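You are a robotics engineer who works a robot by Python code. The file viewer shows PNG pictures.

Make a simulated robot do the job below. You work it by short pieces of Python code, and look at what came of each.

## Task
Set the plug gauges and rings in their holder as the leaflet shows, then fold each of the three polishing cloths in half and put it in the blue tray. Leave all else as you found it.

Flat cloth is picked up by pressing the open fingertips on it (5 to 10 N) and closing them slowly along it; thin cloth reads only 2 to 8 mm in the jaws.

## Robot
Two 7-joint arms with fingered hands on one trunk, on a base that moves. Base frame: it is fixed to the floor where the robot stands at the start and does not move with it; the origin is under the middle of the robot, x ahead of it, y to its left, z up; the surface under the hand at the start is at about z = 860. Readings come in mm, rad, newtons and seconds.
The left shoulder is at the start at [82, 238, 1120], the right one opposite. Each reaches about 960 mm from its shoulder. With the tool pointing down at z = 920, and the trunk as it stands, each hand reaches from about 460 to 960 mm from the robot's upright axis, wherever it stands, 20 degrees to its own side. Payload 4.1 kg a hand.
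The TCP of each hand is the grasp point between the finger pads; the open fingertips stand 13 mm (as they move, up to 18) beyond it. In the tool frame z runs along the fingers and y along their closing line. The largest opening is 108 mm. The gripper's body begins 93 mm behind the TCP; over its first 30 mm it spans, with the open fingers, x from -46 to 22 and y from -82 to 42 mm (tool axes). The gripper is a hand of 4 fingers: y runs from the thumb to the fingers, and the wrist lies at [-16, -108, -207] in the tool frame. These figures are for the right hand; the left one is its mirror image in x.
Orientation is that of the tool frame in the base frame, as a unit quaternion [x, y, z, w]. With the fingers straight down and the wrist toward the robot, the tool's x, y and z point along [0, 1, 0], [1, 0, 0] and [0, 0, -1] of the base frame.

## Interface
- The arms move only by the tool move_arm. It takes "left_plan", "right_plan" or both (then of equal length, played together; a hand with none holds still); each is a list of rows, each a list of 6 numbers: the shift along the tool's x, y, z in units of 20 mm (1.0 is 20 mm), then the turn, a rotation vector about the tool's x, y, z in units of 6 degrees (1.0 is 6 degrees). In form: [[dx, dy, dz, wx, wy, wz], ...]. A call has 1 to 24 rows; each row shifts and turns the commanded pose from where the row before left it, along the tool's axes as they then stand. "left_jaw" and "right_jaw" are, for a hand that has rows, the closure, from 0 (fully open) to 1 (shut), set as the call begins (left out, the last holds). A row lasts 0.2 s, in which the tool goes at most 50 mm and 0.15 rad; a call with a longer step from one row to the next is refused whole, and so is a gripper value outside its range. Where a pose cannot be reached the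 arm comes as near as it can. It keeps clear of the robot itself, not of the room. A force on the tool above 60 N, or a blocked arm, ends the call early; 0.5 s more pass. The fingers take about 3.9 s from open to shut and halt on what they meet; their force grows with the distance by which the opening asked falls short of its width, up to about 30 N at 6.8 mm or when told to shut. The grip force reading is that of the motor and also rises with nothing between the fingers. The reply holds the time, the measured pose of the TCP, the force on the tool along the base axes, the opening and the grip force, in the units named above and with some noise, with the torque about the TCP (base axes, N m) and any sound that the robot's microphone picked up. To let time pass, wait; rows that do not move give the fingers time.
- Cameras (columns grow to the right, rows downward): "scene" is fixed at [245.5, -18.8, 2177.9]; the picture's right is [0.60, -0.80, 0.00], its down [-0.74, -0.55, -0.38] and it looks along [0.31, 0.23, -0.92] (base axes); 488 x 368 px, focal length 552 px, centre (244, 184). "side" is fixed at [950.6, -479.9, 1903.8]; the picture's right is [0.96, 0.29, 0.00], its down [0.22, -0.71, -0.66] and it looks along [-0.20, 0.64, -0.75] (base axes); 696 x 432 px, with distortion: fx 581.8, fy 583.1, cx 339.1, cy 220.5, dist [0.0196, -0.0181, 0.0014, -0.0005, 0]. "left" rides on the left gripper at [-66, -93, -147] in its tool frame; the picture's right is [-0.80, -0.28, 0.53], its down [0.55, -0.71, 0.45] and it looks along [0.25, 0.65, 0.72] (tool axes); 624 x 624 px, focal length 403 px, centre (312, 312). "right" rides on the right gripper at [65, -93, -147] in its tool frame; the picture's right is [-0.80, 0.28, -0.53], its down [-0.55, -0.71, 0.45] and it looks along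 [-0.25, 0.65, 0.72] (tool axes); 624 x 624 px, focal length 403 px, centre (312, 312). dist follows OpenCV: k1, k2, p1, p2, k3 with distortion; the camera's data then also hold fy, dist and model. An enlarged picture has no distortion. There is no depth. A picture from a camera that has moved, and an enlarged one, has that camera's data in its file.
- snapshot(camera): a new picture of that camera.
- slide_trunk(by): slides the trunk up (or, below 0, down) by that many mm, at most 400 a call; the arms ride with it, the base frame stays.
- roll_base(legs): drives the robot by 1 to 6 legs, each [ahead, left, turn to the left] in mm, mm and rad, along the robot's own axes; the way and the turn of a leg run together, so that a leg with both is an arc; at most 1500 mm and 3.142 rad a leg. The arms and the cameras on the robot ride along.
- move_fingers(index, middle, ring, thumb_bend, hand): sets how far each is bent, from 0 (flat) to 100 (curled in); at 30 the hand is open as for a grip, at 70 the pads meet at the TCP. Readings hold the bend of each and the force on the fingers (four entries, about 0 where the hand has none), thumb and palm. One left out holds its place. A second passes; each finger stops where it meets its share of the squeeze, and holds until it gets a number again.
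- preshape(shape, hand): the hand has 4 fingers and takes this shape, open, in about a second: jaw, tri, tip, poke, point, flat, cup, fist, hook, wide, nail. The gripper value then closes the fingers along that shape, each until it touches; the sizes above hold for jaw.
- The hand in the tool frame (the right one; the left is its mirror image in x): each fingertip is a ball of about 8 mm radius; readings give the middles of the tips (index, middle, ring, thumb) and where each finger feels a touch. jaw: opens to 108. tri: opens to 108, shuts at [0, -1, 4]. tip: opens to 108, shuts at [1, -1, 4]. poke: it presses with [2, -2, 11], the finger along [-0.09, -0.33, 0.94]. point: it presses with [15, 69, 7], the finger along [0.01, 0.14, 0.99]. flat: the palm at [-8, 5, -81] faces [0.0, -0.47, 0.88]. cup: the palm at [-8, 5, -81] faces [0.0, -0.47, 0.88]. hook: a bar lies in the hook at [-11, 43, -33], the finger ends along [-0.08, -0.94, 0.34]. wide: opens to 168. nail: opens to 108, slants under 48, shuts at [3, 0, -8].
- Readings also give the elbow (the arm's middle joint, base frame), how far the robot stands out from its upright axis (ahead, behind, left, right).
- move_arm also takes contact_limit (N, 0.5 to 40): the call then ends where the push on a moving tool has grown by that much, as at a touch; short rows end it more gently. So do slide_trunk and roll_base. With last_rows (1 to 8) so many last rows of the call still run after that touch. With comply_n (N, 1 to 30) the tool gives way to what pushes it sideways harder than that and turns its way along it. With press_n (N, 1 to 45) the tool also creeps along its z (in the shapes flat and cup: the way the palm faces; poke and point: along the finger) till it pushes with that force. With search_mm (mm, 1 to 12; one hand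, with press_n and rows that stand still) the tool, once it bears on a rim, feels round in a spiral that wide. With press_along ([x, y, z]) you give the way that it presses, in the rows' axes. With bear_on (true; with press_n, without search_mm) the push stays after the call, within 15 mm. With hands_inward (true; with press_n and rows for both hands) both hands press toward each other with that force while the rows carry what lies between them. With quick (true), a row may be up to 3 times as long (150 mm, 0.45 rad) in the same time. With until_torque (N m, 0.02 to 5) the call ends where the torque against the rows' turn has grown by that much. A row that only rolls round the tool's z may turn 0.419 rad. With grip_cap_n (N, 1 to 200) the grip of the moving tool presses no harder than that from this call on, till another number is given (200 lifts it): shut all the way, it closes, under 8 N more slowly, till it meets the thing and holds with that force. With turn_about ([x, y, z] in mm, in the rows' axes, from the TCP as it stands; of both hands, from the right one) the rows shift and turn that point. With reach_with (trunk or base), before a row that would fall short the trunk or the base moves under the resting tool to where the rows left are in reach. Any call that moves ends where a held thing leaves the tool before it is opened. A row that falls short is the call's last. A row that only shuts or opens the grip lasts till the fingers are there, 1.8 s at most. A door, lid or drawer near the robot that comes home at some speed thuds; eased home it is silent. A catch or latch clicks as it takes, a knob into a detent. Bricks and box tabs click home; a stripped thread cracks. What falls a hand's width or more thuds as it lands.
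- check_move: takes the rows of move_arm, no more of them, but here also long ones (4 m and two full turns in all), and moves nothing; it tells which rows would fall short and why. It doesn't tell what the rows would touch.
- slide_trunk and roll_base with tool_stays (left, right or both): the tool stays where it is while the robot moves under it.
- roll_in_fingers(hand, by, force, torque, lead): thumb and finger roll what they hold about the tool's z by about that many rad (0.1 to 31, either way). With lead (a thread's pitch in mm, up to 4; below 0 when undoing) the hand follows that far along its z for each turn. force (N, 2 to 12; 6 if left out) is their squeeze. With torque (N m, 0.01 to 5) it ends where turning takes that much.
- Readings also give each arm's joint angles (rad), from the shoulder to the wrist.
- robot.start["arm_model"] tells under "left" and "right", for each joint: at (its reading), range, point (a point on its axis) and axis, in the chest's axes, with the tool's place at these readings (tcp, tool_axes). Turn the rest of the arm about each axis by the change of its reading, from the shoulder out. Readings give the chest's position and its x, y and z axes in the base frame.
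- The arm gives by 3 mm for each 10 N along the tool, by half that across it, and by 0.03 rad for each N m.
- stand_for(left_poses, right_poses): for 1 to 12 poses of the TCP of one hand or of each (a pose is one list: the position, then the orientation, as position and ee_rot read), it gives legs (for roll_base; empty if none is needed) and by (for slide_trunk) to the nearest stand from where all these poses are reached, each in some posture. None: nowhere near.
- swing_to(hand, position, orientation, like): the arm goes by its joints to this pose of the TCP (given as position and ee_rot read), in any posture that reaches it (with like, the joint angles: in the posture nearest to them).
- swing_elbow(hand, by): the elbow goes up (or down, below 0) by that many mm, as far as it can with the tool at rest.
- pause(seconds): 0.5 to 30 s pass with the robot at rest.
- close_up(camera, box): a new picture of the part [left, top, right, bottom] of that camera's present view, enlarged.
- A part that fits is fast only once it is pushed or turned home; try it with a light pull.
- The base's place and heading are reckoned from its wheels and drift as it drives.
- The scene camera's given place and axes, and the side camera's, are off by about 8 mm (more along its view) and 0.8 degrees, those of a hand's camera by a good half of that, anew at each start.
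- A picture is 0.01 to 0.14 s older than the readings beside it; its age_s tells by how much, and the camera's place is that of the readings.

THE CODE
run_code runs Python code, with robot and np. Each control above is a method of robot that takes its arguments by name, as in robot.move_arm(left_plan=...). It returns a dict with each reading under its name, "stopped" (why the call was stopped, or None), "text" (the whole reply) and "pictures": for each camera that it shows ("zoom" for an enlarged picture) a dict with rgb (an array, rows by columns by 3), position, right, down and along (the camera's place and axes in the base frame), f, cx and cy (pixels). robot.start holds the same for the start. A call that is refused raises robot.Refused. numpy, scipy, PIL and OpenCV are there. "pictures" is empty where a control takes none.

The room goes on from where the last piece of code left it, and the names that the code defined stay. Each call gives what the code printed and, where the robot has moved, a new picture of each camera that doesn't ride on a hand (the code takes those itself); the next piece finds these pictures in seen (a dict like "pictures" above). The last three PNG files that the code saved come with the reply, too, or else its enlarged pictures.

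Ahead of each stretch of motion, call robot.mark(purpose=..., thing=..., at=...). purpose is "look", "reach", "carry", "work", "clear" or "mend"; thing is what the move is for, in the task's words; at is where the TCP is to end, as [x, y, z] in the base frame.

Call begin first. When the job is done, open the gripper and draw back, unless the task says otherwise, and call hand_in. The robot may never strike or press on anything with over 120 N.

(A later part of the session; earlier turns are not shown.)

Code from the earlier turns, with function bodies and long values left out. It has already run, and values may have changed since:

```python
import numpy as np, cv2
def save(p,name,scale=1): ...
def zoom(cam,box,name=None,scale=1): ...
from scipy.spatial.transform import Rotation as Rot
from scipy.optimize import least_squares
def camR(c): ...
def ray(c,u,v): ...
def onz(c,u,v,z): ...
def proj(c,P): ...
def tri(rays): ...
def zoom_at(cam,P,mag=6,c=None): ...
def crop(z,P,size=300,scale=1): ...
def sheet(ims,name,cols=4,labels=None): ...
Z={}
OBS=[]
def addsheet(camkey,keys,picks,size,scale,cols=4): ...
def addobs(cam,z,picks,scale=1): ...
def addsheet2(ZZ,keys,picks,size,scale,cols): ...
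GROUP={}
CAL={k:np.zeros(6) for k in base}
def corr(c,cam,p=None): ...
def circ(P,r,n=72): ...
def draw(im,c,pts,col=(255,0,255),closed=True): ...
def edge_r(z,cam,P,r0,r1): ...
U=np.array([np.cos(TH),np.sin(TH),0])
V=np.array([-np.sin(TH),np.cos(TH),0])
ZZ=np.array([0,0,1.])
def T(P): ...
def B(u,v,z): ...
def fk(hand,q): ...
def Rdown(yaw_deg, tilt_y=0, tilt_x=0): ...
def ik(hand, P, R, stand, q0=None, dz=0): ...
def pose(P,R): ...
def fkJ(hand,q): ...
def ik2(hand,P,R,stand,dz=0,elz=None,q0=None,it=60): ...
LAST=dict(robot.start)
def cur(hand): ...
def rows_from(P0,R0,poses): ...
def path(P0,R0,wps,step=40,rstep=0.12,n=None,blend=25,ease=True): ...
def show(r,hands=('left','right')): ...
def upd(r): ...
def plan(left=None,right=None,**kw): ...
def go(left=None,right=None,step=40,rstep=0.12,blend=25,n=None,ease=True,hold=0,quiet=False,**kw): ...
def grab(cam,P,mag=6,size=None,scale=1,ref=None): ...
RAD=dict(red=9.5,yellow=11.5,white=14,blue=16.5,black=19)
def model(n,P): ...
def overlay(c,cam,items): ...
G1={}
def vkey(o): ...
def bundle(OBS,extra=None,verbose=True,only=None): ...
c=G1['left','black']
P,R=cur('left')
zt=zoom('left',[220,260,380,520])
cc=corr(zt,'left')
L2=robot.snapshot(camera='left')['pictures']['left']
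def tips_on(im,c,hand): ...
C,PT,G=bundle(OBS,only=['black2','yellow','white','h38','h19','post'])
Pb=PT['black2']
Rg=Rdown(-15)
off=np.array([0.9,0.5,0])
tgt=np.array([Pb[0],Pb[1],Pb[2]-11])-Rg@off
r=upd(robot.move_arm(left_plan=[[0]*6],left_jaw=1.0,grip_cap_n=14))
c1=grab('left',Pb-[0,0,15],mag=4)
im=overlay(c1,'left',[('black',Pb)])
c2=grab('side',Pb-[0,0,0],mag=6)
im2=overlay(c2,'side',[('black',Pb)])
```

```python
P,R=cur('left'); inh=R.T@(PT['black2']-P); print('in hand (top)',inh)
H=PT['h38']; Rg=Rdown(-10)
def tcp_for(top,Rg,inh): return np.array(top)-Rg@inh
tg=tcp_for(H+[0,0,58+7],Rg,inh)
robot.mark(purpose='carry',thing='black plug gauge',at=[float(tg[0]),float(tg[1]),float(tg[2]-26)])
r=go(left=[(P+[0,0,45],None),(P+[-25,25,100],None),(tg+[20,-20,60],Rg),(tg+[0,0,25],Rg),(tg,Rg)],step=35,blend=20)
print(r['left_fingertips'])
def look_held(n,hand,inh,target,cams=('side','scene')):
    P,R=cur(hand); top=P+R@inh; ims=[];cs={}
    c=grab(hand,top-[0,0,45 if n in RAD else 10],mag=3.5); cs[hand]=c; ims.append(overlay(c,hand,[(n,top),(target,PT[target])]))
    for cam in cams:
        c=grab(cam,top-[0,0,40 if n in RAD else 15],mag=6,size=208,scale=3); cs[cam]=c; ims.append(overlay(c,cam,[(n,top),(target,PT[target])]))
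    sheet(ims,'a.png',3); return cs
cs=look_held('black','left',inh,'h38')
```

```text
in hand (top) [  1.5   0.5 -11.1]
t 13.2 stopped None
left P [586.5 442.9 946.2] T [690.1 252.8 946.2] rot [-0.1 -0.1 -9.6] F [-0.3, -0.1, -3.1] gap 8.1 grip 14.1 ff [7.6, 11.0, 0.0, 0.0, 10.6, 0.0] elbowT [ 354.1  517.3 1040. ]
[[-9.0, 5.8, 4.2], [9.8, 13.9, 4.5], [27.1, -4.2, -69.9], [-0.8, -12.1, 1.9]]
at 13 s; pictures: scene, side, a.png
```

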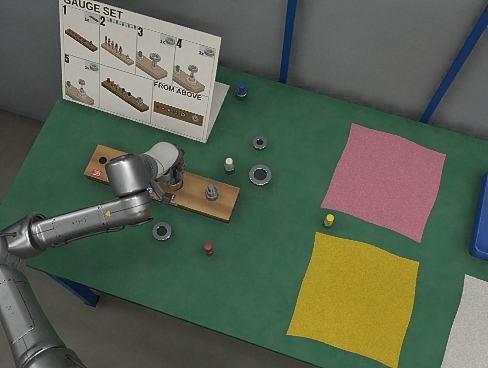

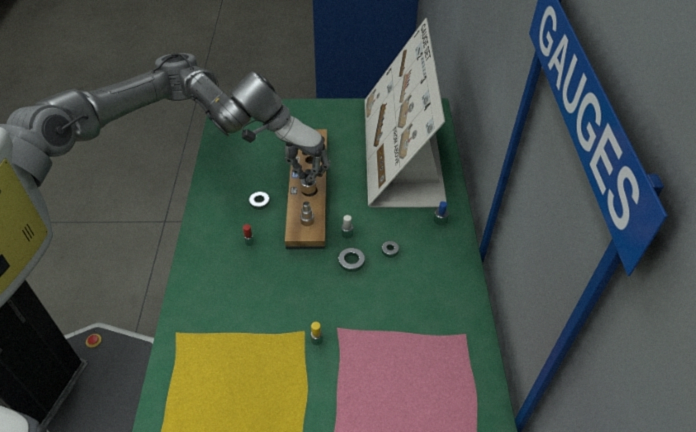

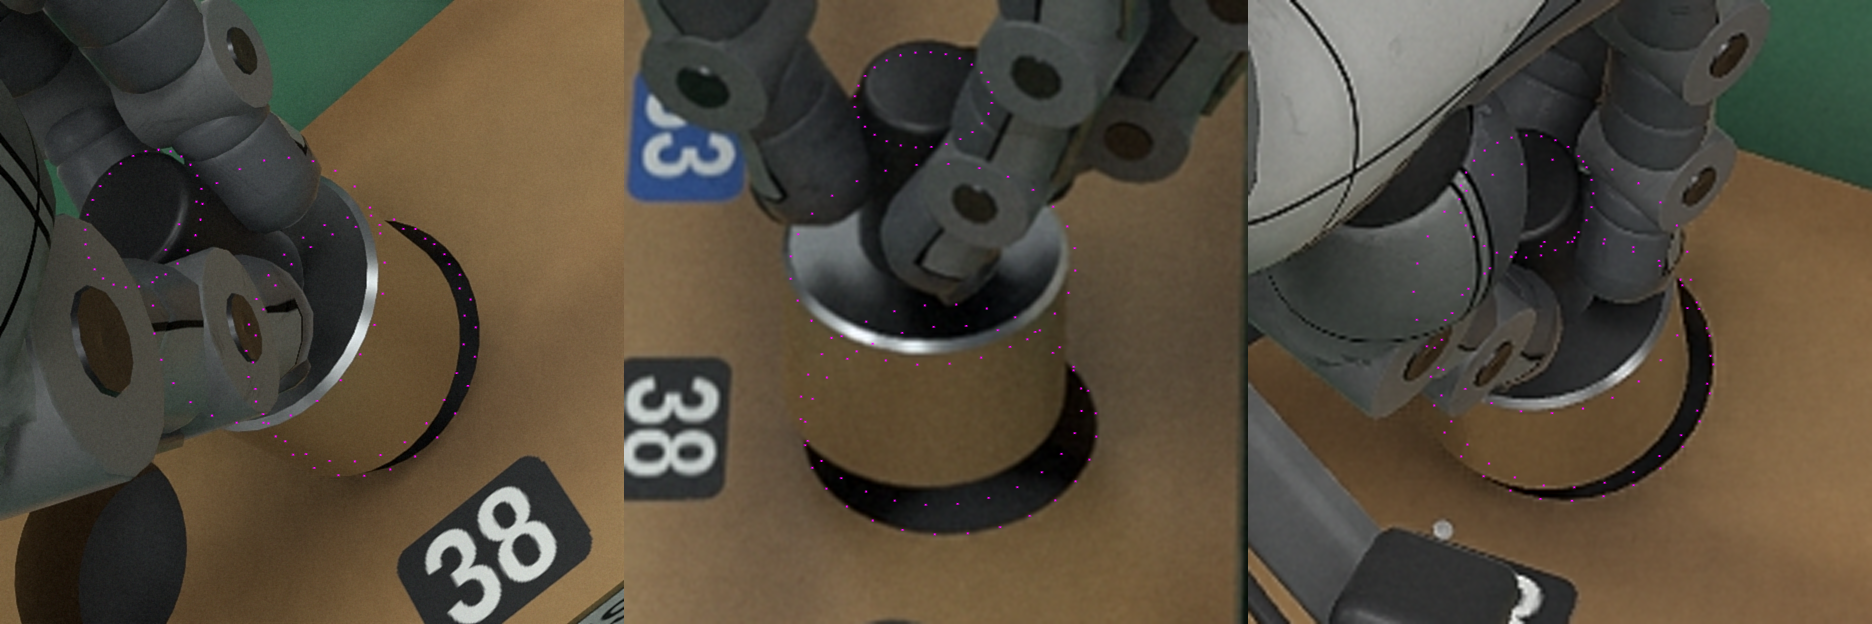

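```python
from scipy.optimize import minimize
from scipy.ndimage import gaussian_filter, map_coordinates
def circ3(Cn,ax,r,a):
    ax=ax/np.linalg.norm(ax); e1=np.cross([0,1,0],ax); e1/=np.linalg.norm(e1); e2=np.cross(ax,e1)
    return Cn+r*(np.outer(np.cos(a),e1)+np.outer(np.sin(a),e2))
AA=np.linspace(0,2*np.pi,361)
def dist_curve(c,pts3,uv):
    q=proj(c,pts3); A=q[:-1]; D=q[1:]-A; out=[]
    for p in uv:
        t=np.clip(((p-A)*D).sum(1)/((D*D).sum(1)+1e-12),0,1); w=p-(A+t[:,None]*D); i=(w*w).sum(1).argmin()
        out.append((D[i,0]*w[i,1]-D[i,1]*w[i,0])/np.linalg.norm(D[i]))
    return np.array(out)*np.linalg.norm(pts3.mean(0)-c['position'])/c['f']
def snap(c,cc,pts3,uv,w=5):
    im=cv2.GaussianBlur(np.asarray(c['rgb']).astype(np.float32),(0,0),1.3); q=proj(cc,pts3); out=[]
    for p in np.array(uv,float):
        i=np.linalg.norm(q[:-1]-p,axis=1).argmin(); d=q[i+1]-q[i]; d/=np.linalg.norm(d); nrm=np.array([-d[1],d[0]]); s=np.arange(-w-1,w+1.01,.25); pr=0
        for k in(-3,0,3):
            xy=p+np.outer(s,nrm)+k*d-.5; pr=pr+np.stack([map_coordinates(im[...,j],[xy[:,1],xy[:,0]],order=1) for j in range(3)],1)
        g=np.linalg.norm(pr[8:]-pr[:-8],axis=1); out.append(p+nrm*s[4+g.argmax()])
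    return np.array(out)
def fit_held(n,cs,picks,target,top0,hand='left'):
    """picks: {cam:{edge:[(x,y) in the sheet]}} ; edges: 'sh' shoulder, 'bot' bottom, 'top' handle top, 'hole'"""
    r=RAD[n]; E={'sh':(26.7,r),'bot':(1.2,r),'top':(57,9)}; order=list(cs); b0=top0-[0,0,58]; H=PT[target]; rh=int(target[1:])/2+.8; data=[]
    cc={}
    for cam,d in picks.items():
        cc[cam]=corr(cs[cam],cam)
        if 'hole' in d:   # shift this view so that the hole sits where it is seen
            uv=snap(cs[cam],cc[cam],circ3(H,ZZ,rh,AA),np.array(d['hole'],float)-[624*order.index(cam),0]); Rc=camR(cc[cam])
            s=least_squares(lambda x:np.concatenate([dist_curve(cc[cam],circ3(H+Rc.T@[x[0],x[1],0],ZZ,rh,AA),uv)/.15,x/1.5]),[0,0]); sh=Rc.T@[*s.x,0]; cc[cam]['position']=cc[cam]['position']-sh; print(cam,'view shift',T(sh))
        for e,uv in d.items():
            if e=='hole': continue
            uv=np.array(uv,float)-[624*order.index(cam),0]; data.append((cam,e,snap(cs[cam],cc[cam],circ3(b0+[0,0,E[e][0]],ZZ,E[e][1],AA),uv)))
    def f(x):
        ax=np.array([x[3]/100,x[4]/100,1]); ax/=np.linalg.norm(ax); b=b0+x[:3]
        return np.concatenate([dist_curve(cc[cam],circ3(b+ax*E[e][0],ax,E[e][1],AA),uv)/.2 for cam,e,uv in data]+[x[:3]/[3,3,1.],x[3:]/5])
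    s=least_squares(f,np.zeros(5),loss='soft_l1'); x=s.x; ax=np.array([x[3]/100,x[4]/100,1]); ax/=np.linalg.norm(ax); b=b0+x[:3]
    print('bottom-hole (u,v,z)',T(b-H),'tilt deg (u,v)',np.degrees(T(ax)[:2]),'sd',np.sqrt(np.diag(np.linalg.inv(s.jac.T@s.jac))),'rms',s.fun.std())
    ims=[]
    for cam in cc:
        im=np.asarray(cs[cam]['rgb']).astype(np.uint8).copy()
        for h,rr in E.values(): draw(im,cc[cam],circ3(b+ax*h,ax,rr,AA[::6]))
        draw(im,cc[cam],circ3(H,ZZ,rh,AA[::6]),(0,255,255)); ims.append(im)
    sheet(ims,'a.png',3); return b,ax
P,R=cur('left')
b,ax=fit_held('black',cs,{'left':{'sh':[(377,270),(365,335),(335,385),(290,418),(368,220)],'bot':[(460,320),(455,370),(432,425),(400,458),(440,258)],'hole':[(479,330),(470,385),(440,435),(455,258),(420,230),(400,463)],'top':[(150,151),(110,165),(88,200)]},
'side':{'sh':[(920,354),(850,342),(1000,338),(1050,300),(800,300)],'bot':[(930,486),(870,478),(1000,474),(1050,440),(815,445)],'top':[(920,41),(880,55),(862,90)]},
'scene':{'sh':[(1550,410),(1620,387),(1660,345),(1500,403)],'bot':[(1560,486),(1630,462),(1675,410),(1688,350),(1500,476)]}},'h38',P+R@inh)
```

```text
left view shift [ 0.2 -0.8  0. ]
bottom-hole (u,v,z) [-3.1  0.8  6.4] tilt deg (u,v) [ 2.7 -0.4] sd [0.1 0.1 0.1 0.4 0.4] rms 1.2674845938519577
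at 13 s; pictures: a.png
```

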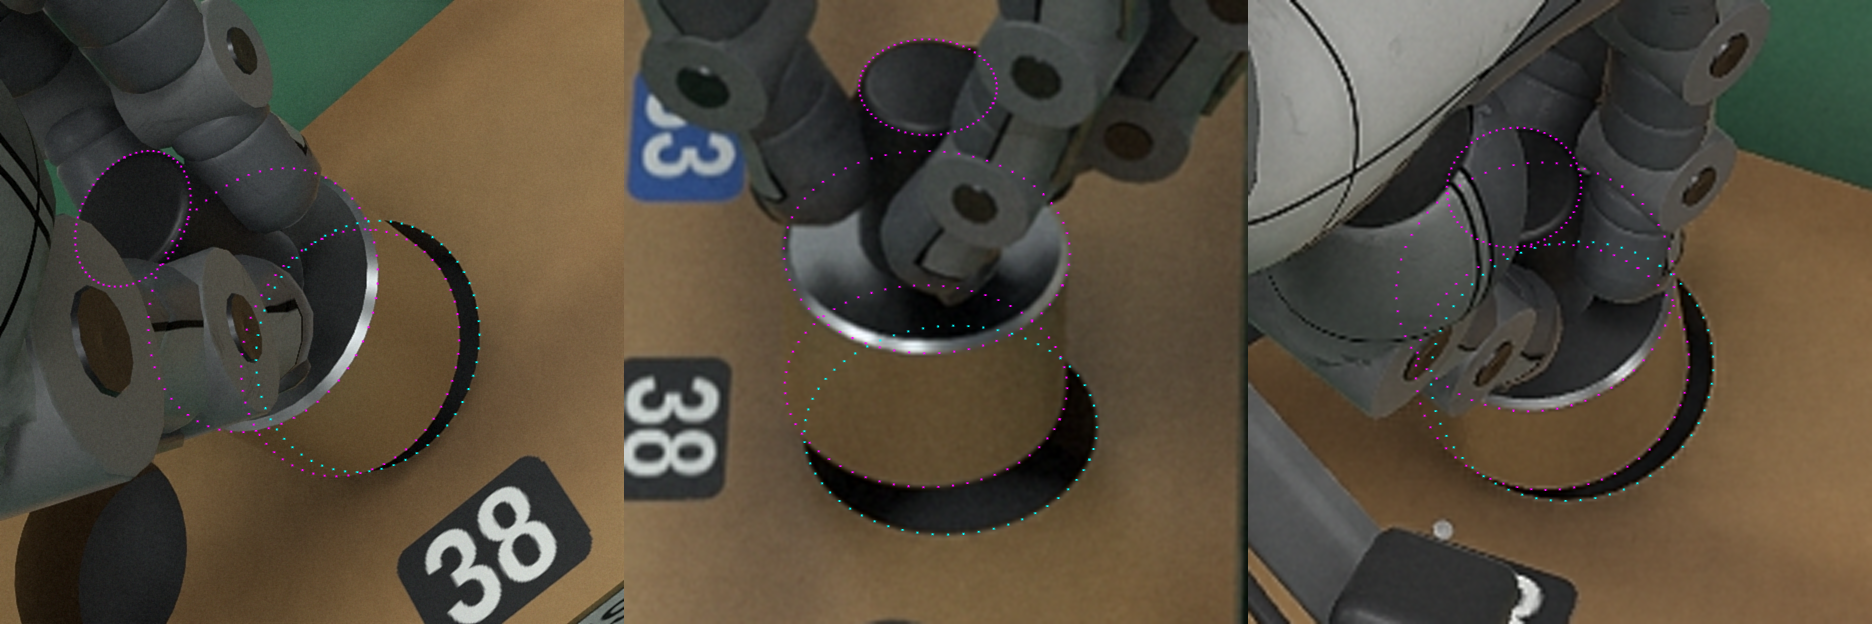

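```python
c=crop(*Z['left','h38'],size=600,scale=0.5); cc=corr(c,'left')
s=least_squares(lambda d:dist_curve(cc,circ3(PT['h38']-[0,0,d[0]],ZZ,19.8,AA),np.array([(103,155),(115,115),(145,90)],float)),[18]); print('depth',s.x,s.fun)
def insert_rows(hand,b,ax,H,levels):
    P,R=cur(hand); w=np.cross(ax,ZZ); Rn=Rot.from_rotvec(w).as_matrix()@R; bt=R.T@(b-P); h0=b[2]-H[2]
    poses=[]
    for t,h in[(.6,h0-.25*(h0-2)),(1,h0-.6*(h0-2))]:
        Rt=Rot.from_rotvec(w*t).as_matrix()@R; bb=b+(H-b)*t; bb[2]=H[2]+h; poses.append((bb-Rt@bt,Rt))
    for h in levels: poses.append((H+[0,0,h]-Rn@bt,Rn))
    return rows_from(P,R,poses),bt
rows,bt=insert_rows('left',b,ax,PT['h38'],[2,0,-2.5,-6,-10,-14,-16.5,-18.5])
r=upd(robot.move_arm(left_plan=rows,contact_limit=6)); show(r,['left'])
P,R=cur('left'); print('bottom-hole',T(P+R@bt-PT['h38']),r['left_fingertips'])
cs=look_held('black','left',R.T@(R@bt+[0,0,58]),'h38')
```

```text
depth [18.1] [-0.5 -0.   0.6]
t 15.7 stopped None
left P [586.9 442.6 921.8] T [690.4 252.4 921.8] rot [ 0.8 -2.6 -9.7] F [-0.5, 0.5, -2.0] gap 8.1 grip 13.6 ff [7.5, 10.6, 0.1, 0.0, 10.1, 0.0] elbowT [ 343.2  519.5 1021. ]
bottom-hole [ -0.7   0.3 -18. ] [[-9.0, 5.8, 4.2], [9.8, 13.9, 4.5], [27.1, -4.2, -69.9], [-0.1, -12.0, 3.1]]
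at 16 s; pictures: scene, side, a.png
```

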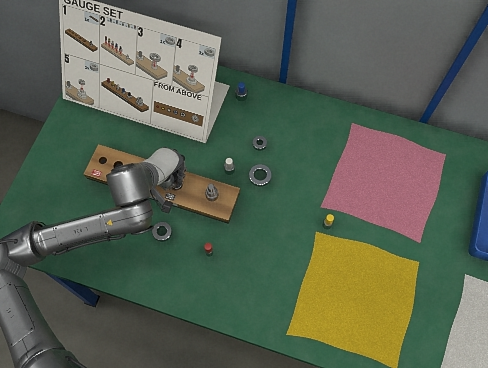

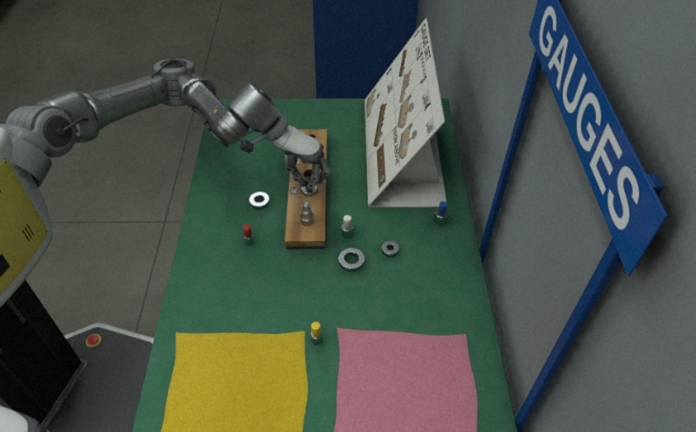

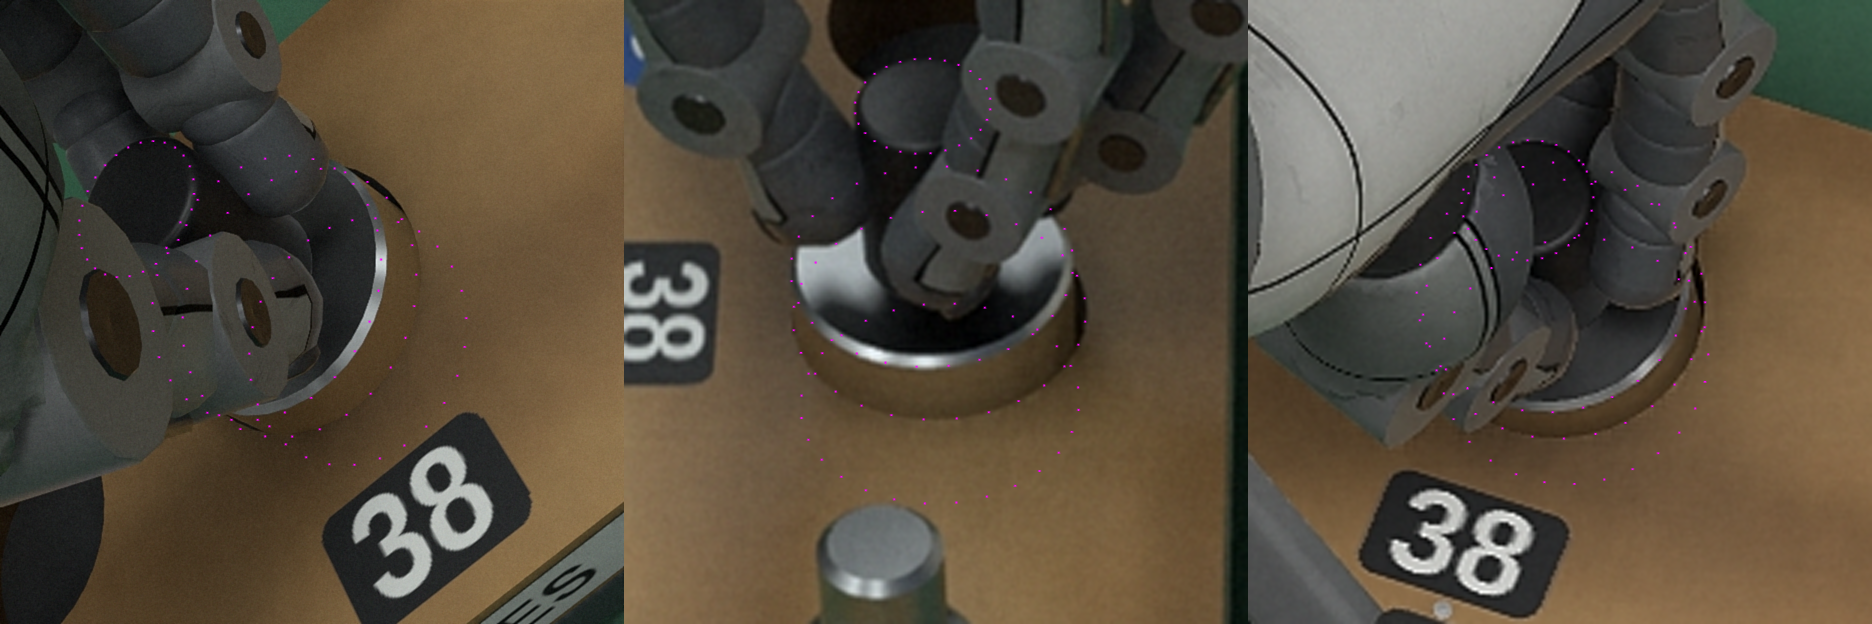

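```python
print('bt',bt, 'axis pt at tips',bt+cur('left')[1].T@ZZ*43)
P,R=cur('left')
robot.mark(purpose='clear',thing='black plug gauge',at=[float(P[0]),float(P[1]),985.])
r=upd(robot.move_arm(left_plan=[[0]*6],left_jaw=0.6)); show(r,['left'])
off=np.array([-0.5,0.5,0])
def grasp_pose(n,yaw,depth=11):
    Rg=Rdown(yaw); return PT[n]-[0,0,depth]-Rg@off,Rg
tg,Rg=grasp_pose('white',-12)
robot.mark(purpose='reach',thing='white plug gauge',at=[float(x) for x in tg])
r=go(left=[(P+[0,0,45],None),(P+U*25-V*10+[0,0,66],Rg),(tg+V*15+[0,0,75],Rg),(tg+[0,0,45],Rg),(tg+[0,0,30],Rg)],step=35,blend=15)
def look_obj(n,hand,extra=()):
    P=PT[n]; dz=15 if n in RAD else 5
    c1=grab(hand,P-[0,0,dz],mag=4); im=overlay(c1,hand,[(n,P)]); tips_on(im,corr(c1,hand),hand)
    c2=grab('side',P,mag=6,size=312,scale=2); im2=overlay(c2,'side',[(n,P)]); tips_on(im2,corr(c2,'side'),hand); ims=[im,im2]
    for m,Pm in extra:
        c=grab('side',Pm-[0,0,20],mag=6,size=208,scale=3); ims.append(overlay(c,'side',[(m,Pm)]))
    sheet(ims,'a.png',3); return c1,c2
c1,c2=look_obj('white','left',[('black',PT['h38']+[0,0,40])])
```

```text
bt [ 3.5 -2.  46.4] axis pt at tips [3.7 0.  3.4]
t 17.4 stopped None
left P [587.2 442.1 921.8] T [690.5 251.9 921.8] rot [ 0.8 -2.6 -9.7] F [-0.6, 0.5, -0.2] gap 43.7 grip 0.1 ff [0.0, 0.0, 0.0, 0.0, 0.0, 0.0] elbowT [ 344.2  519.3 1021. ]
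t 20.4 stopped None
left P [706.4 367.3 938.8] T [782.8 145.6 938.8] rot [ -0.4  -0.1 -12. ] F [1.2, 0.9, 0.0] gap 43.9 grip 0.0 ff [0.0, 0.1, 0.0, 0.0, 0.0, 0.0] elbowT [ 454.6  411.4 1017. ]
at 20 s; pictures: scene, side, a.png
```

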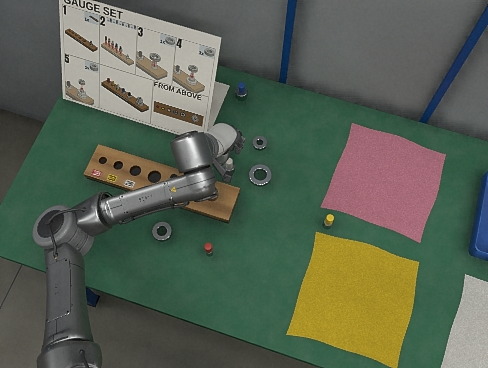

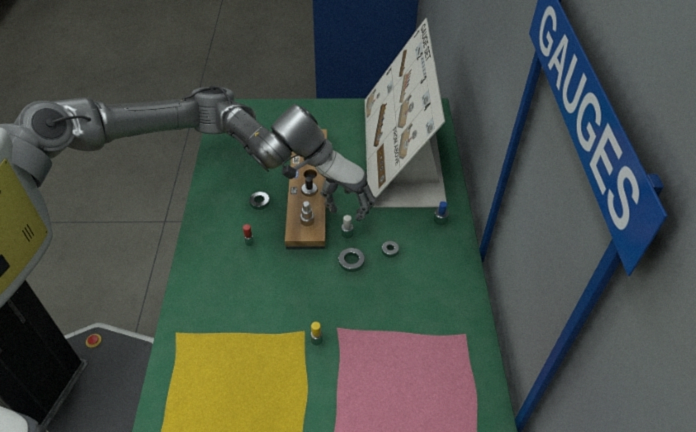

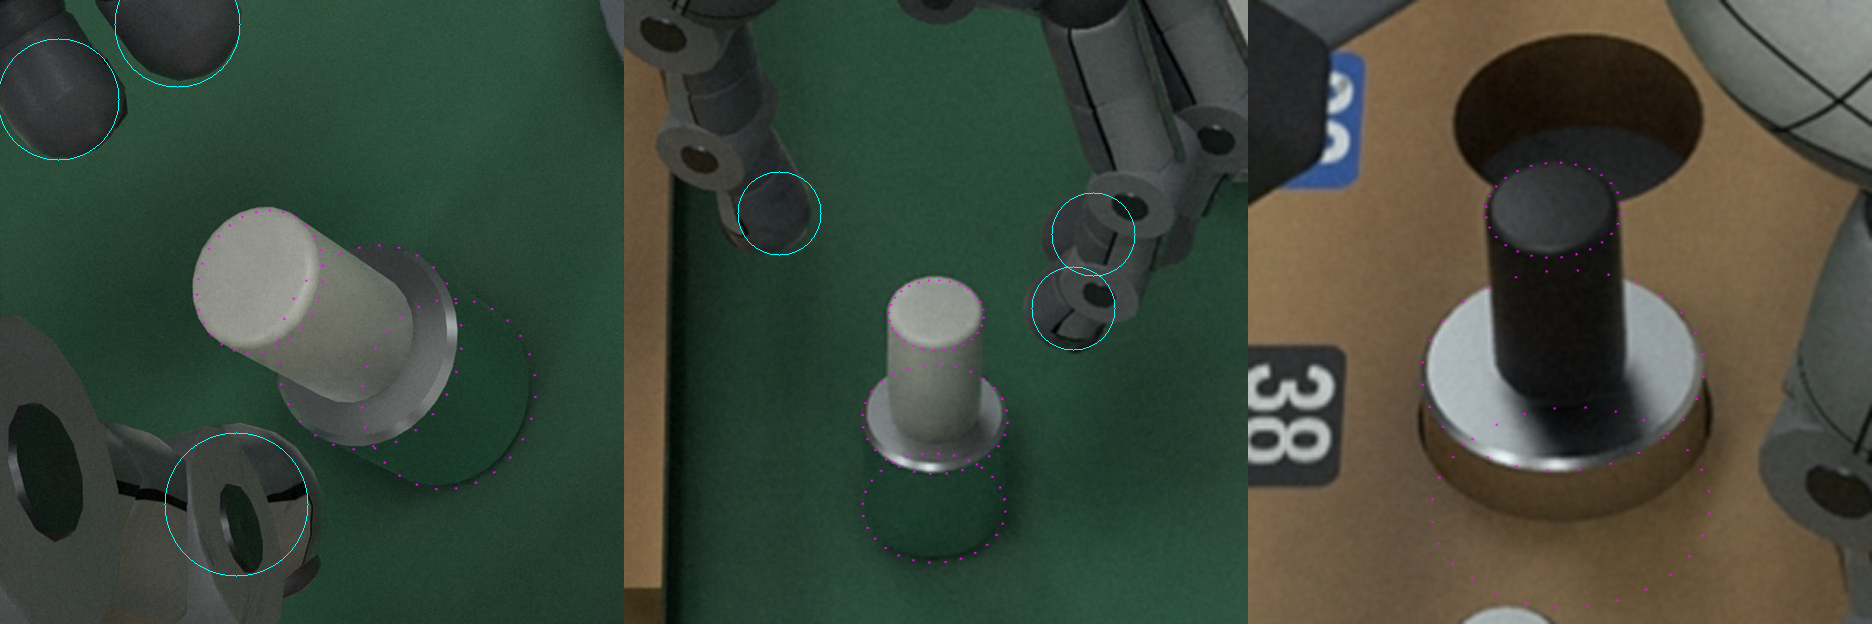

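```python
def grip(hand,cap):
    r=upd(robot.move_arm(**{hand+'_plan':[[0]*6],hand+'_jaw':1.0},grip_cap_n=cap)); show(r,[hand]); print(r[hand+'_fingertips'],r.get(hand+'_touch')); return r
r=go(left=[(tg,Rg)],step=14)
r=grip('left',12)
assert 3<r['left_finger_gap']<20 and r['left_grip_force']>4
P,R=cur('left'); inh=R.T@(PT['white']-P); print(inh)
H=PT['h28']; Rg=Rdown(-8); tg=tcp_for(H+[0,0,58+7],Rg,inh)
robot.mark(purpose='carry',thing='white plug gauge',at=[float(tg[0]),float(tg[1]),float(tg[2]-25)])
r=go(left=[(P+[0,0,45],None),(P+V*25+[0,0,88],None),(tg+U*20-V*25+[0,0,48],Rg),(tg+[0,0,20],Rg),(tg,Rg)],step=35,blend=18)
print(r['left_fingertips'])
cs=look_held('white','left',inh,'h28')
```

```text
t 21.7 stopped None
left P [706.8 365.7 907.9] T [782.7 143.9 907.9] rot [  0.3   0.  -12. ] F [1.1, -0.3, 0.3] gap 43.9 grip 0.0 ff [0.0, 0.1, 0.1, 0.0, 0.0, 0.1] elbowT [ 449.2  411.  1001. ]
t 24.0 stopped None
left P [706.8 365.7 907.7] T [782.7 143.9 907.7] rot [  0.3   0.  -12. ] F [0.7, -0.4, 0.2] gap 12.4 grip 8.4 ff [3.9, 3.9, 0.0, 0.0, 6.6, 0.1] elbowT [ 449.2  411.  1001. ]
[[-9.0, 11.3, 3.7], [8.8, 13.5, 2.7], [27.2, -6.5, -65.0], [-0.3, -12.9, 2.9]] [[-5.5, 6.9, 3.7], [6.3, 10.1, 3.7], None, [1.3, -6.7, 2.4]]
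[ -0.    0.8 -11.2]
t 26.9 stopped None
left P [554.5 552.5 946.2] T [691.4 367.  946.2] rot [-0.3  0.1 -8.2] F [-0.6, -1.4, -0.8] gap 10.8 grip 12.1 ff [5.1, 5.7, 0.1, 0.0, 9.0, 0.0] elbowT [ 291.6  556.1 1067. ]
[[-9.4, 10.4, 3.9], [10.4, 13.7, 4.0], [27.0, -3.5, -70.4], [0.1, -13.1, 1.6]]
at 27 s; pictures: scene, side, a.png
```

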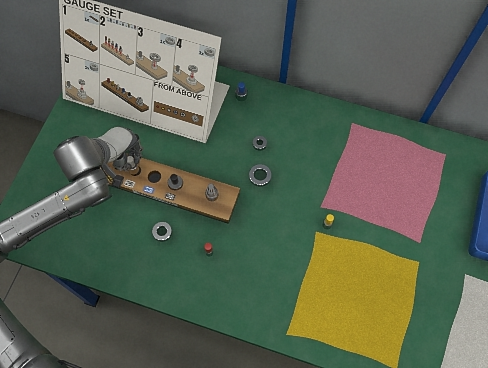

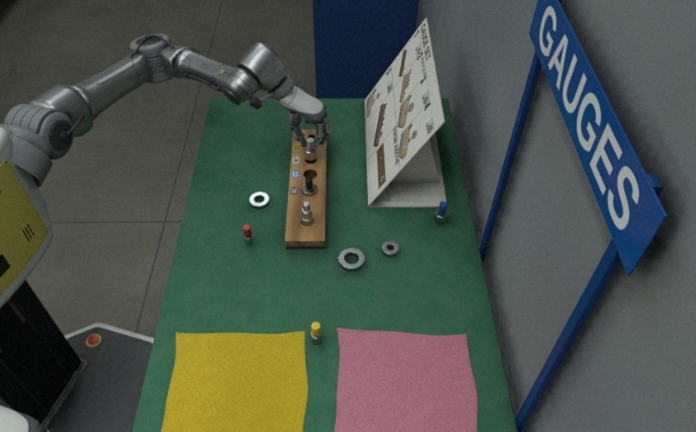

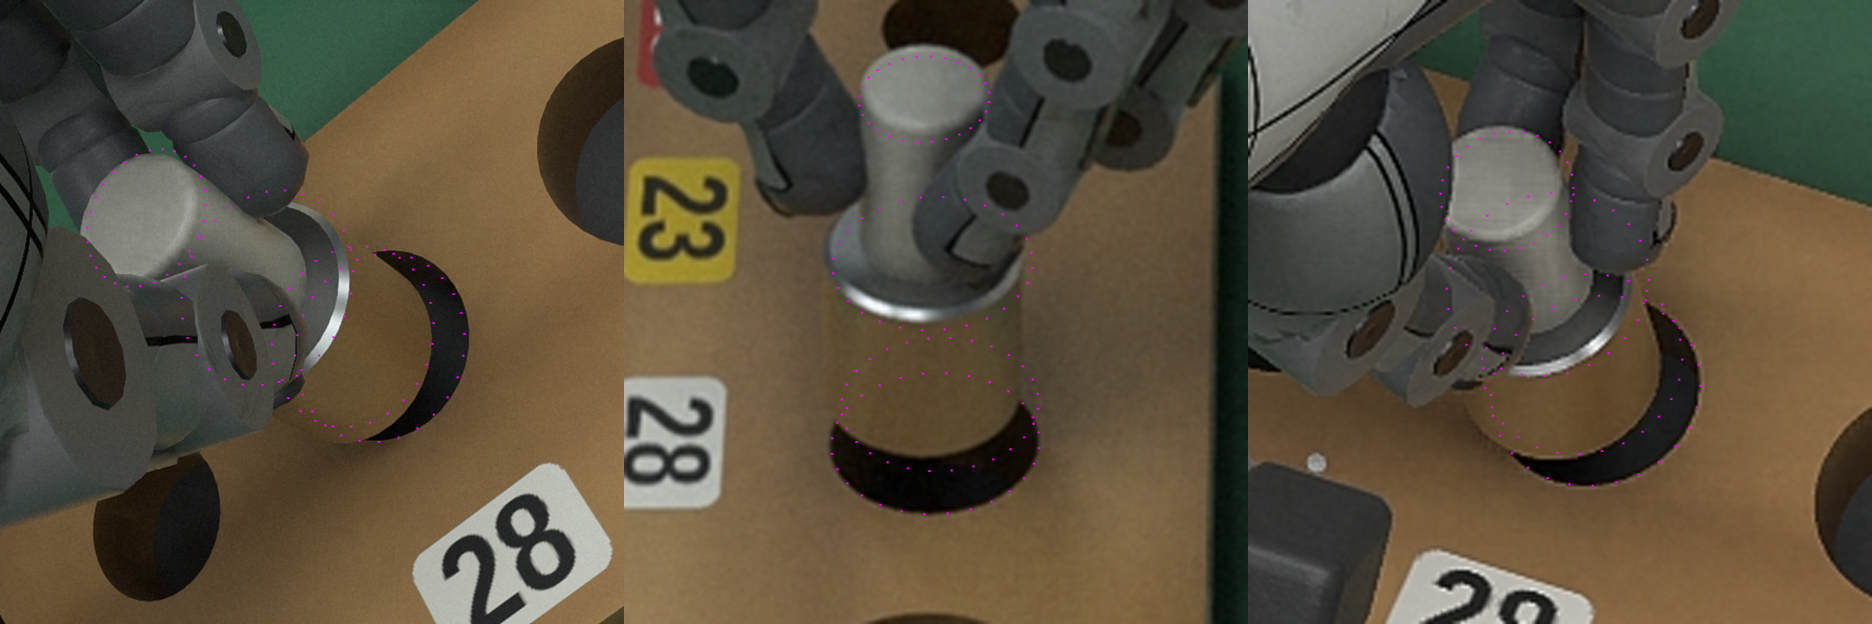

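```python
P,R=cur('left')
b,ax=fit_held('white',cs,{'left':{'sh':[(349,280),(342,320),(322,355),(335,228),(305,207)],'bot':[(432,330),(425,370),(400,415),(375,435),(412,278)],'hole':[(468,340),(455,395),(420,432),(455,285),(420,257),(385,441)],'top':[(155,153),(110,170),(86,215)]},
'side':{'sh':[(920,322),(860,306),(980,309),(1012,282),(835,280)],'bot':[(925,457),(870,447),(985,441),(1012,418),(845,432)],'top':[(922,45),(880,57),(862,88),(965,56)]},
'scene':{'sh':[(1530,376),(1585,361),(1620,325)],'bot':[(1560,459),(1615,442),(1650,400),(1658,350),(1520,453)],'top':[(1505,127),(1545,143),(1468,136)]}},'h28',P+R@inh)
```

```text
left view shift [-0.1 -0.7 -0.2]
bottom-hole (u,v,z) [-1.6  3.1  6.4] tilt deg (u,v) [ 2.8 -0.1] sd [0.1 0.1 0.1 0.3 0.4] rms 0.7580607981085816
at 27 s; pictures: a.png
```

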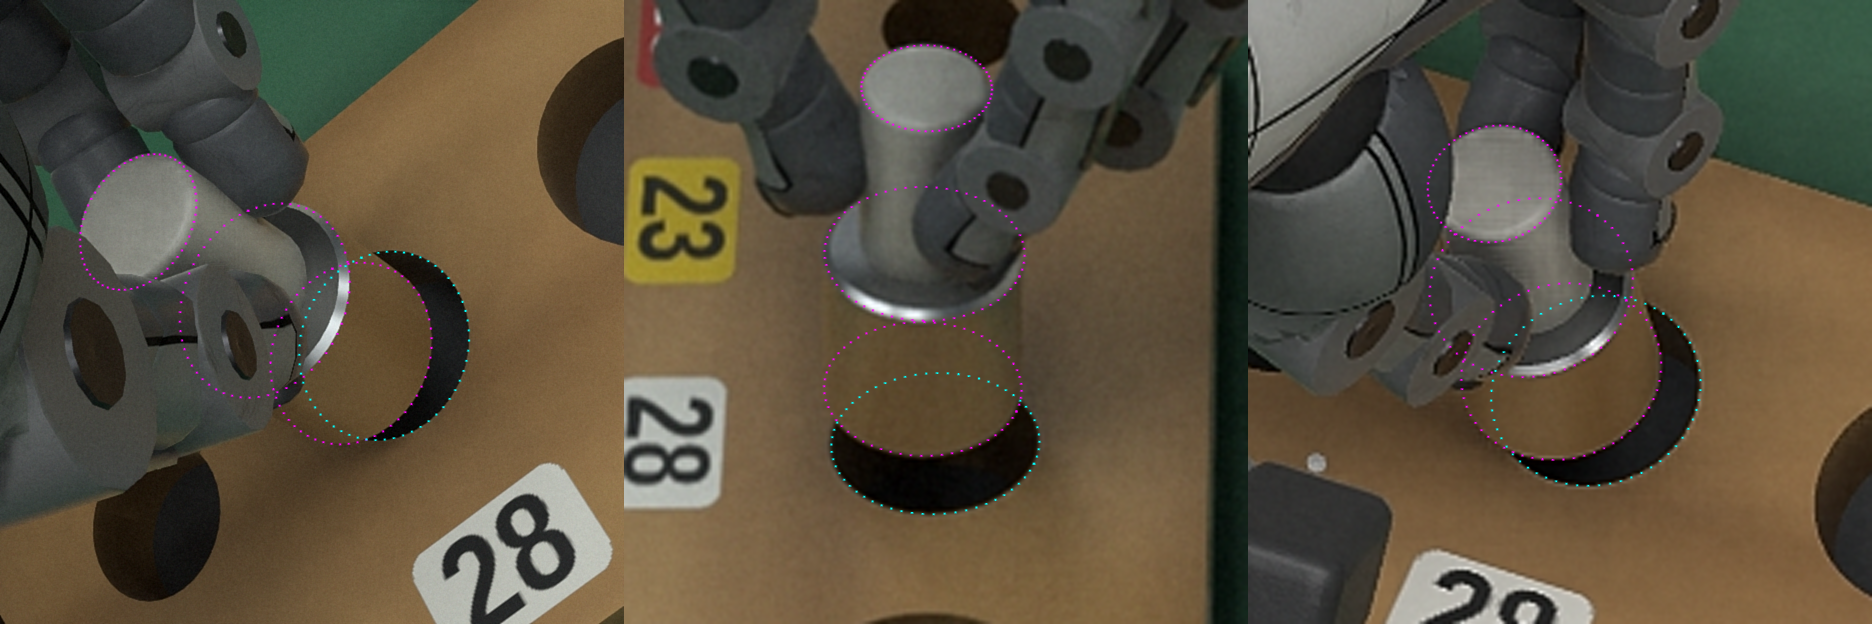

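```python
P,R=cur('left'); BT=R.T@(b-P); AXT=R.T@ax; print(BT,AXT.round(3).tolist())
def insert(n,hole,b,ax,hand='left'):
    rows,bt=insert_rows(hand,b,ax,PT[hole],[2,0,-2.5,-6,-10,-14,-16.5,-18.7])
    r=upd(robot.move_arm(**{hand+'_plan':rows},contact_limit=6)); show(r,[hand])
    P,R=cur(hand); d=T(P+R@bt-PT[hole]); print('bottom-hole',d); return r,d
r,d=insert('white','h28',b,ax)
assert d[2]<-17 and r['left_force'][2]<5
P,R=cur('left')
robot.mark(purpose='clear',thing='white plug gauge',at=[float(P[0]),float(P[1]),985.])
r=upd(robot.move_arm(left_plan=[[0]*6],left_jaw=0.6)); show(r,['left'])
off=np.array([-1.0,0.5,0])
tg,Rg=grasp_pose('yellow',-25)
robot.mark(purpose='reach',thing='yellow plug gauge',at=[float(x) for x in tg])
r=go(left=[(P+[0,0,45],None),(P-V*30+[0,0,75],None),(tg+V*200+[0,0,90],Rdown(-18)),(tg+V*25+[0,0,62],Rg),(tg+[0,0,42],Rg),(tg+[0,0,30],Rg)],step=45,blend=20)
c1,c2=look_obj('yellow','left',[('white',PT['h28']+[0,0,40])])
```

```text
[ 1.9 -1.8 46.4] [-0.001, 0.046, -0.999]
t 30.2 stopped None
left P [554.3 548.5 921.6] T [690.  363.2 921.6] rot [ 0.5 -2.8 -8. ] F [0.1, 0.5, 0.8] gap 10.8 grip 11.9 ff [4.8, 6.0, 0.0, 0.0, 8.7, 0.1] elbowT [ 280.6  557.4 1044. ]
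bottom-hole [ -0.6  -0.9 -18.2]
t 31.7 stopped None
left P [554.3 548.2 921.6] T [690.  362.9 921.6] rot [ 0.5 -2.8 -8. ] F [0.0, -0.2, 0.7] gap 43.0 grip 0.1 ff [0.0, 0.0, 0.0, 0.1, 0.0, 0.0] elbowT [ 280.6  557.4 1044. ]
t 35.2 stopped None
left P [728.9  78.2 936.2] T [ 720.1 -137.5  936.2] rot [  0.2   0.1 -25.1] F [0.3, -0.5, 0.9] gap 43.2 grip 0.0 ff [0.0, 0.1, 0.0, 0.1, 0.1, 0.0] elbowT [ 520.5  223.  1016. ]
at 35 s; pictures: scene, side, a.png
```

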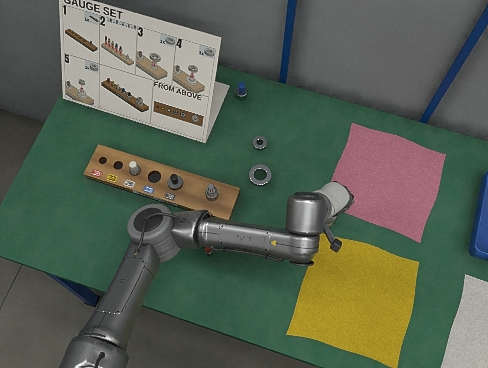

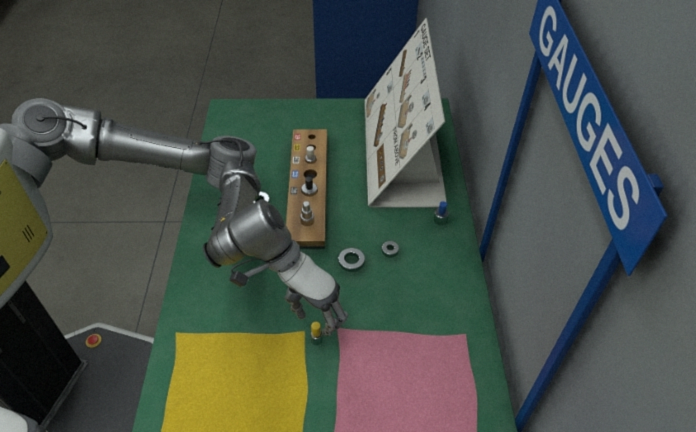

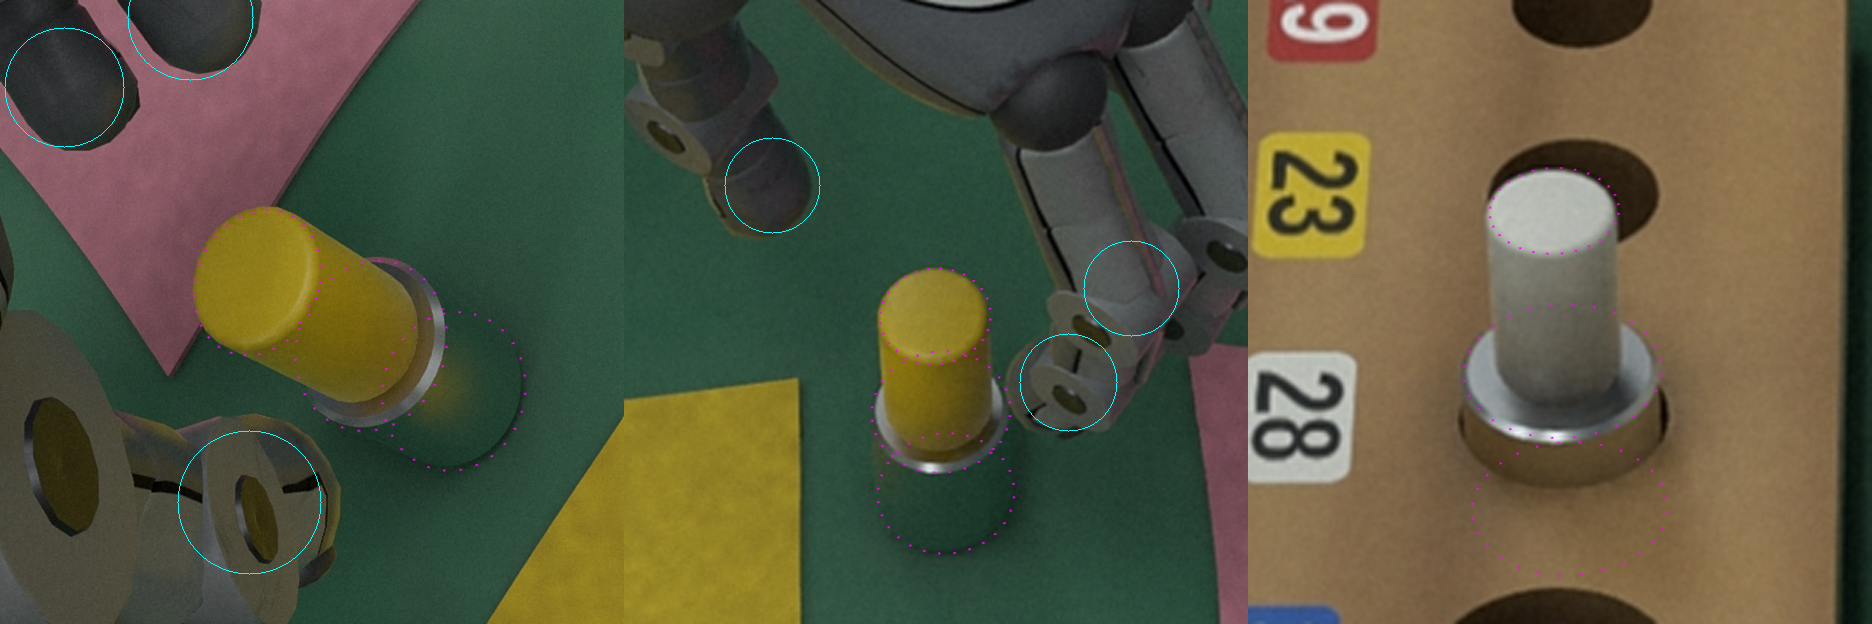

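```python
r=go(left=[(tg,Rg)],step=14)
r=grip('left',12)
assert 3<r['left_finger_gap']<20 and r['left_grip_force']>4
def hover_pose(hole,yaw,h=7):
    R0=Rdown(yaw); a=R0@AXT; Rg=Rot.from_rotvec(np.cross(a,ZZ)).as_matrix()@R0
    return PT[hole]+[0,0,h]-Rg@BT,Rg
P,R=cur('left'); BT=np.array([1.2,-1.8,46.4])
tg,Rg=hover_pose('h23',-6)
robot.mark(purpose='carry',thing='yellow plug gauge',at=[float(tg[0]),float(tg[1]),float(tg[2]-25)])
r=go(left=[(P+[0,0,45],None),(P+V*120+[0,0,115],None),(tg-V*150+[0,0,75],Rg),(tg-V*15+[0,0,58],Rg),(tg+[0,0,22],Rg),(tg,Rg)],step=45,blend=18)
print(r['left_fingertips'])
inh=BT+AXT*58
cs=look_held('yellow','left',inh,'h23')
```

```text
t 36.7 stopped None
left P [729.1  80.2 908.6] T [ 720.8 -135.7  908.6] rot [  0.2   0.1 -25.1] F [-0.5, -0.3, -0.1] gap 43.2 grip 0.2 ff [0.0, 0.0, 0.1, 0.1, 0.0, 0.0] elbowT [ 516.   228.6 1002. ]
t 38.8 stopped None
left P [728.2  80.2 908. ] T [ 720.  -135.4  908. ] rot [  0.2   0.1 -25.1] F [-0.3, -0.3, 0.1] gap 9.7 grip 11.8 ff [6.6, 6.0, 0.0, 0.1, 11.1, 0.1] elbowT [ 515.   228.9 1001. ]
[[-10.2, 8.7, 3.5], [9.3, 9.6, 4.6], [27.9, -6.6, -64.7], [0.3, -16.1, 2.9]] [[-5.8, 6.5, 4.2], [5.3, 6.0, 3.5], None, [-0.1, -9.6, 3.1]]
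t 43.5 stopped None
left P [538.5 594.  944.2] T [688.2 411.4 944.2] rot [ 0.2 -2.6 -5.5] F [-1.7, -0.7, -0.2] gap 7.4 grip 12.1 ff [5.6, 5.5, 0.1, 0.0, 10.6, 0.0] elbowT [ 267.5  562.5 1042. ]
[[-9.9, 8.3, 5.0], [8.6, 9.8, 5.7], [26.8, -5.5, -71.2], [0.1, -15.1, 2.4]]
at 43 s; pictures: scene, side, a.png
```

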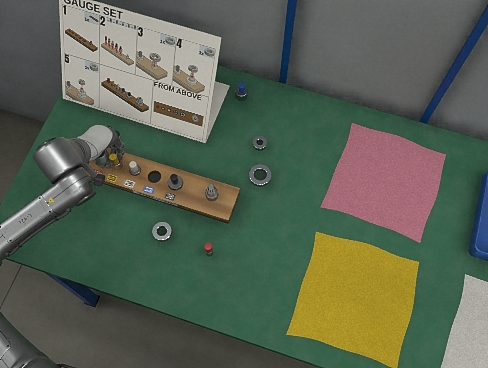

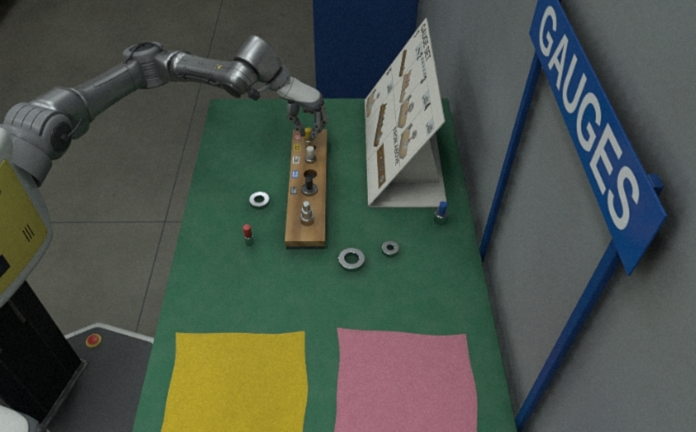

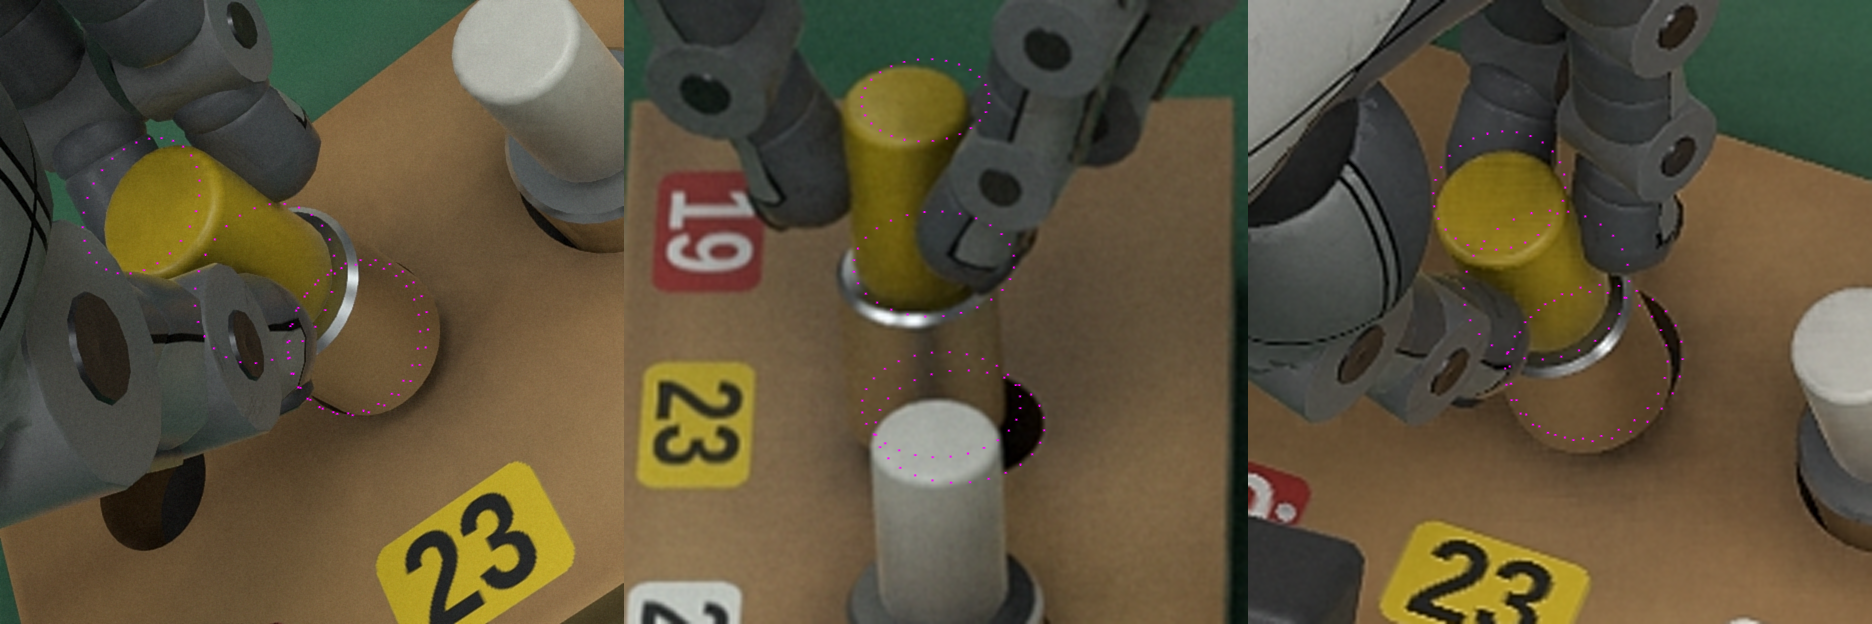

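```python
P,R=cur('left')
csx=dict(cs); 
# same small shift of the hand view as found at the last two holes
c=dict(cs['left']); c['position']=np.array(c['position'])-B(0,-0.7,-0.1); csx['left']=c
b,ax=fit_held('yellow',csx,{'left':{'sh':[(358,275),(350,315),(328,345),(343,230),(312,209)],'bot':[(440,330),(430,372),(400,405),(365,415),(420,280)],'top':[(175,147),(130,168),(106,220)]},
'side':{'sh':[(915,328),(865,314),(965,315),(842,290)],'top':[(905,66),(865,78),(847,105),(950,78)]},
'scene':{'sh':[(1545,377),(1590,362),(1620,328)],'bot':[(1590,452),(1640,433),(1668,390),(1668,345),(1540,437)],'top':[(1505,152),(1548,168),(1455,172),(1437,210)]}},'h23',P+R@inh)
```

```text
bottom-hole (u,v,z) [-4.4 -2.4  3.7] tilt deg (u,v) [-0.7  0.7] sd [0.1 0.2 0.2 0.3 0.5] rms 1.6166470650616873
at 43 s; pictures: a.png
```

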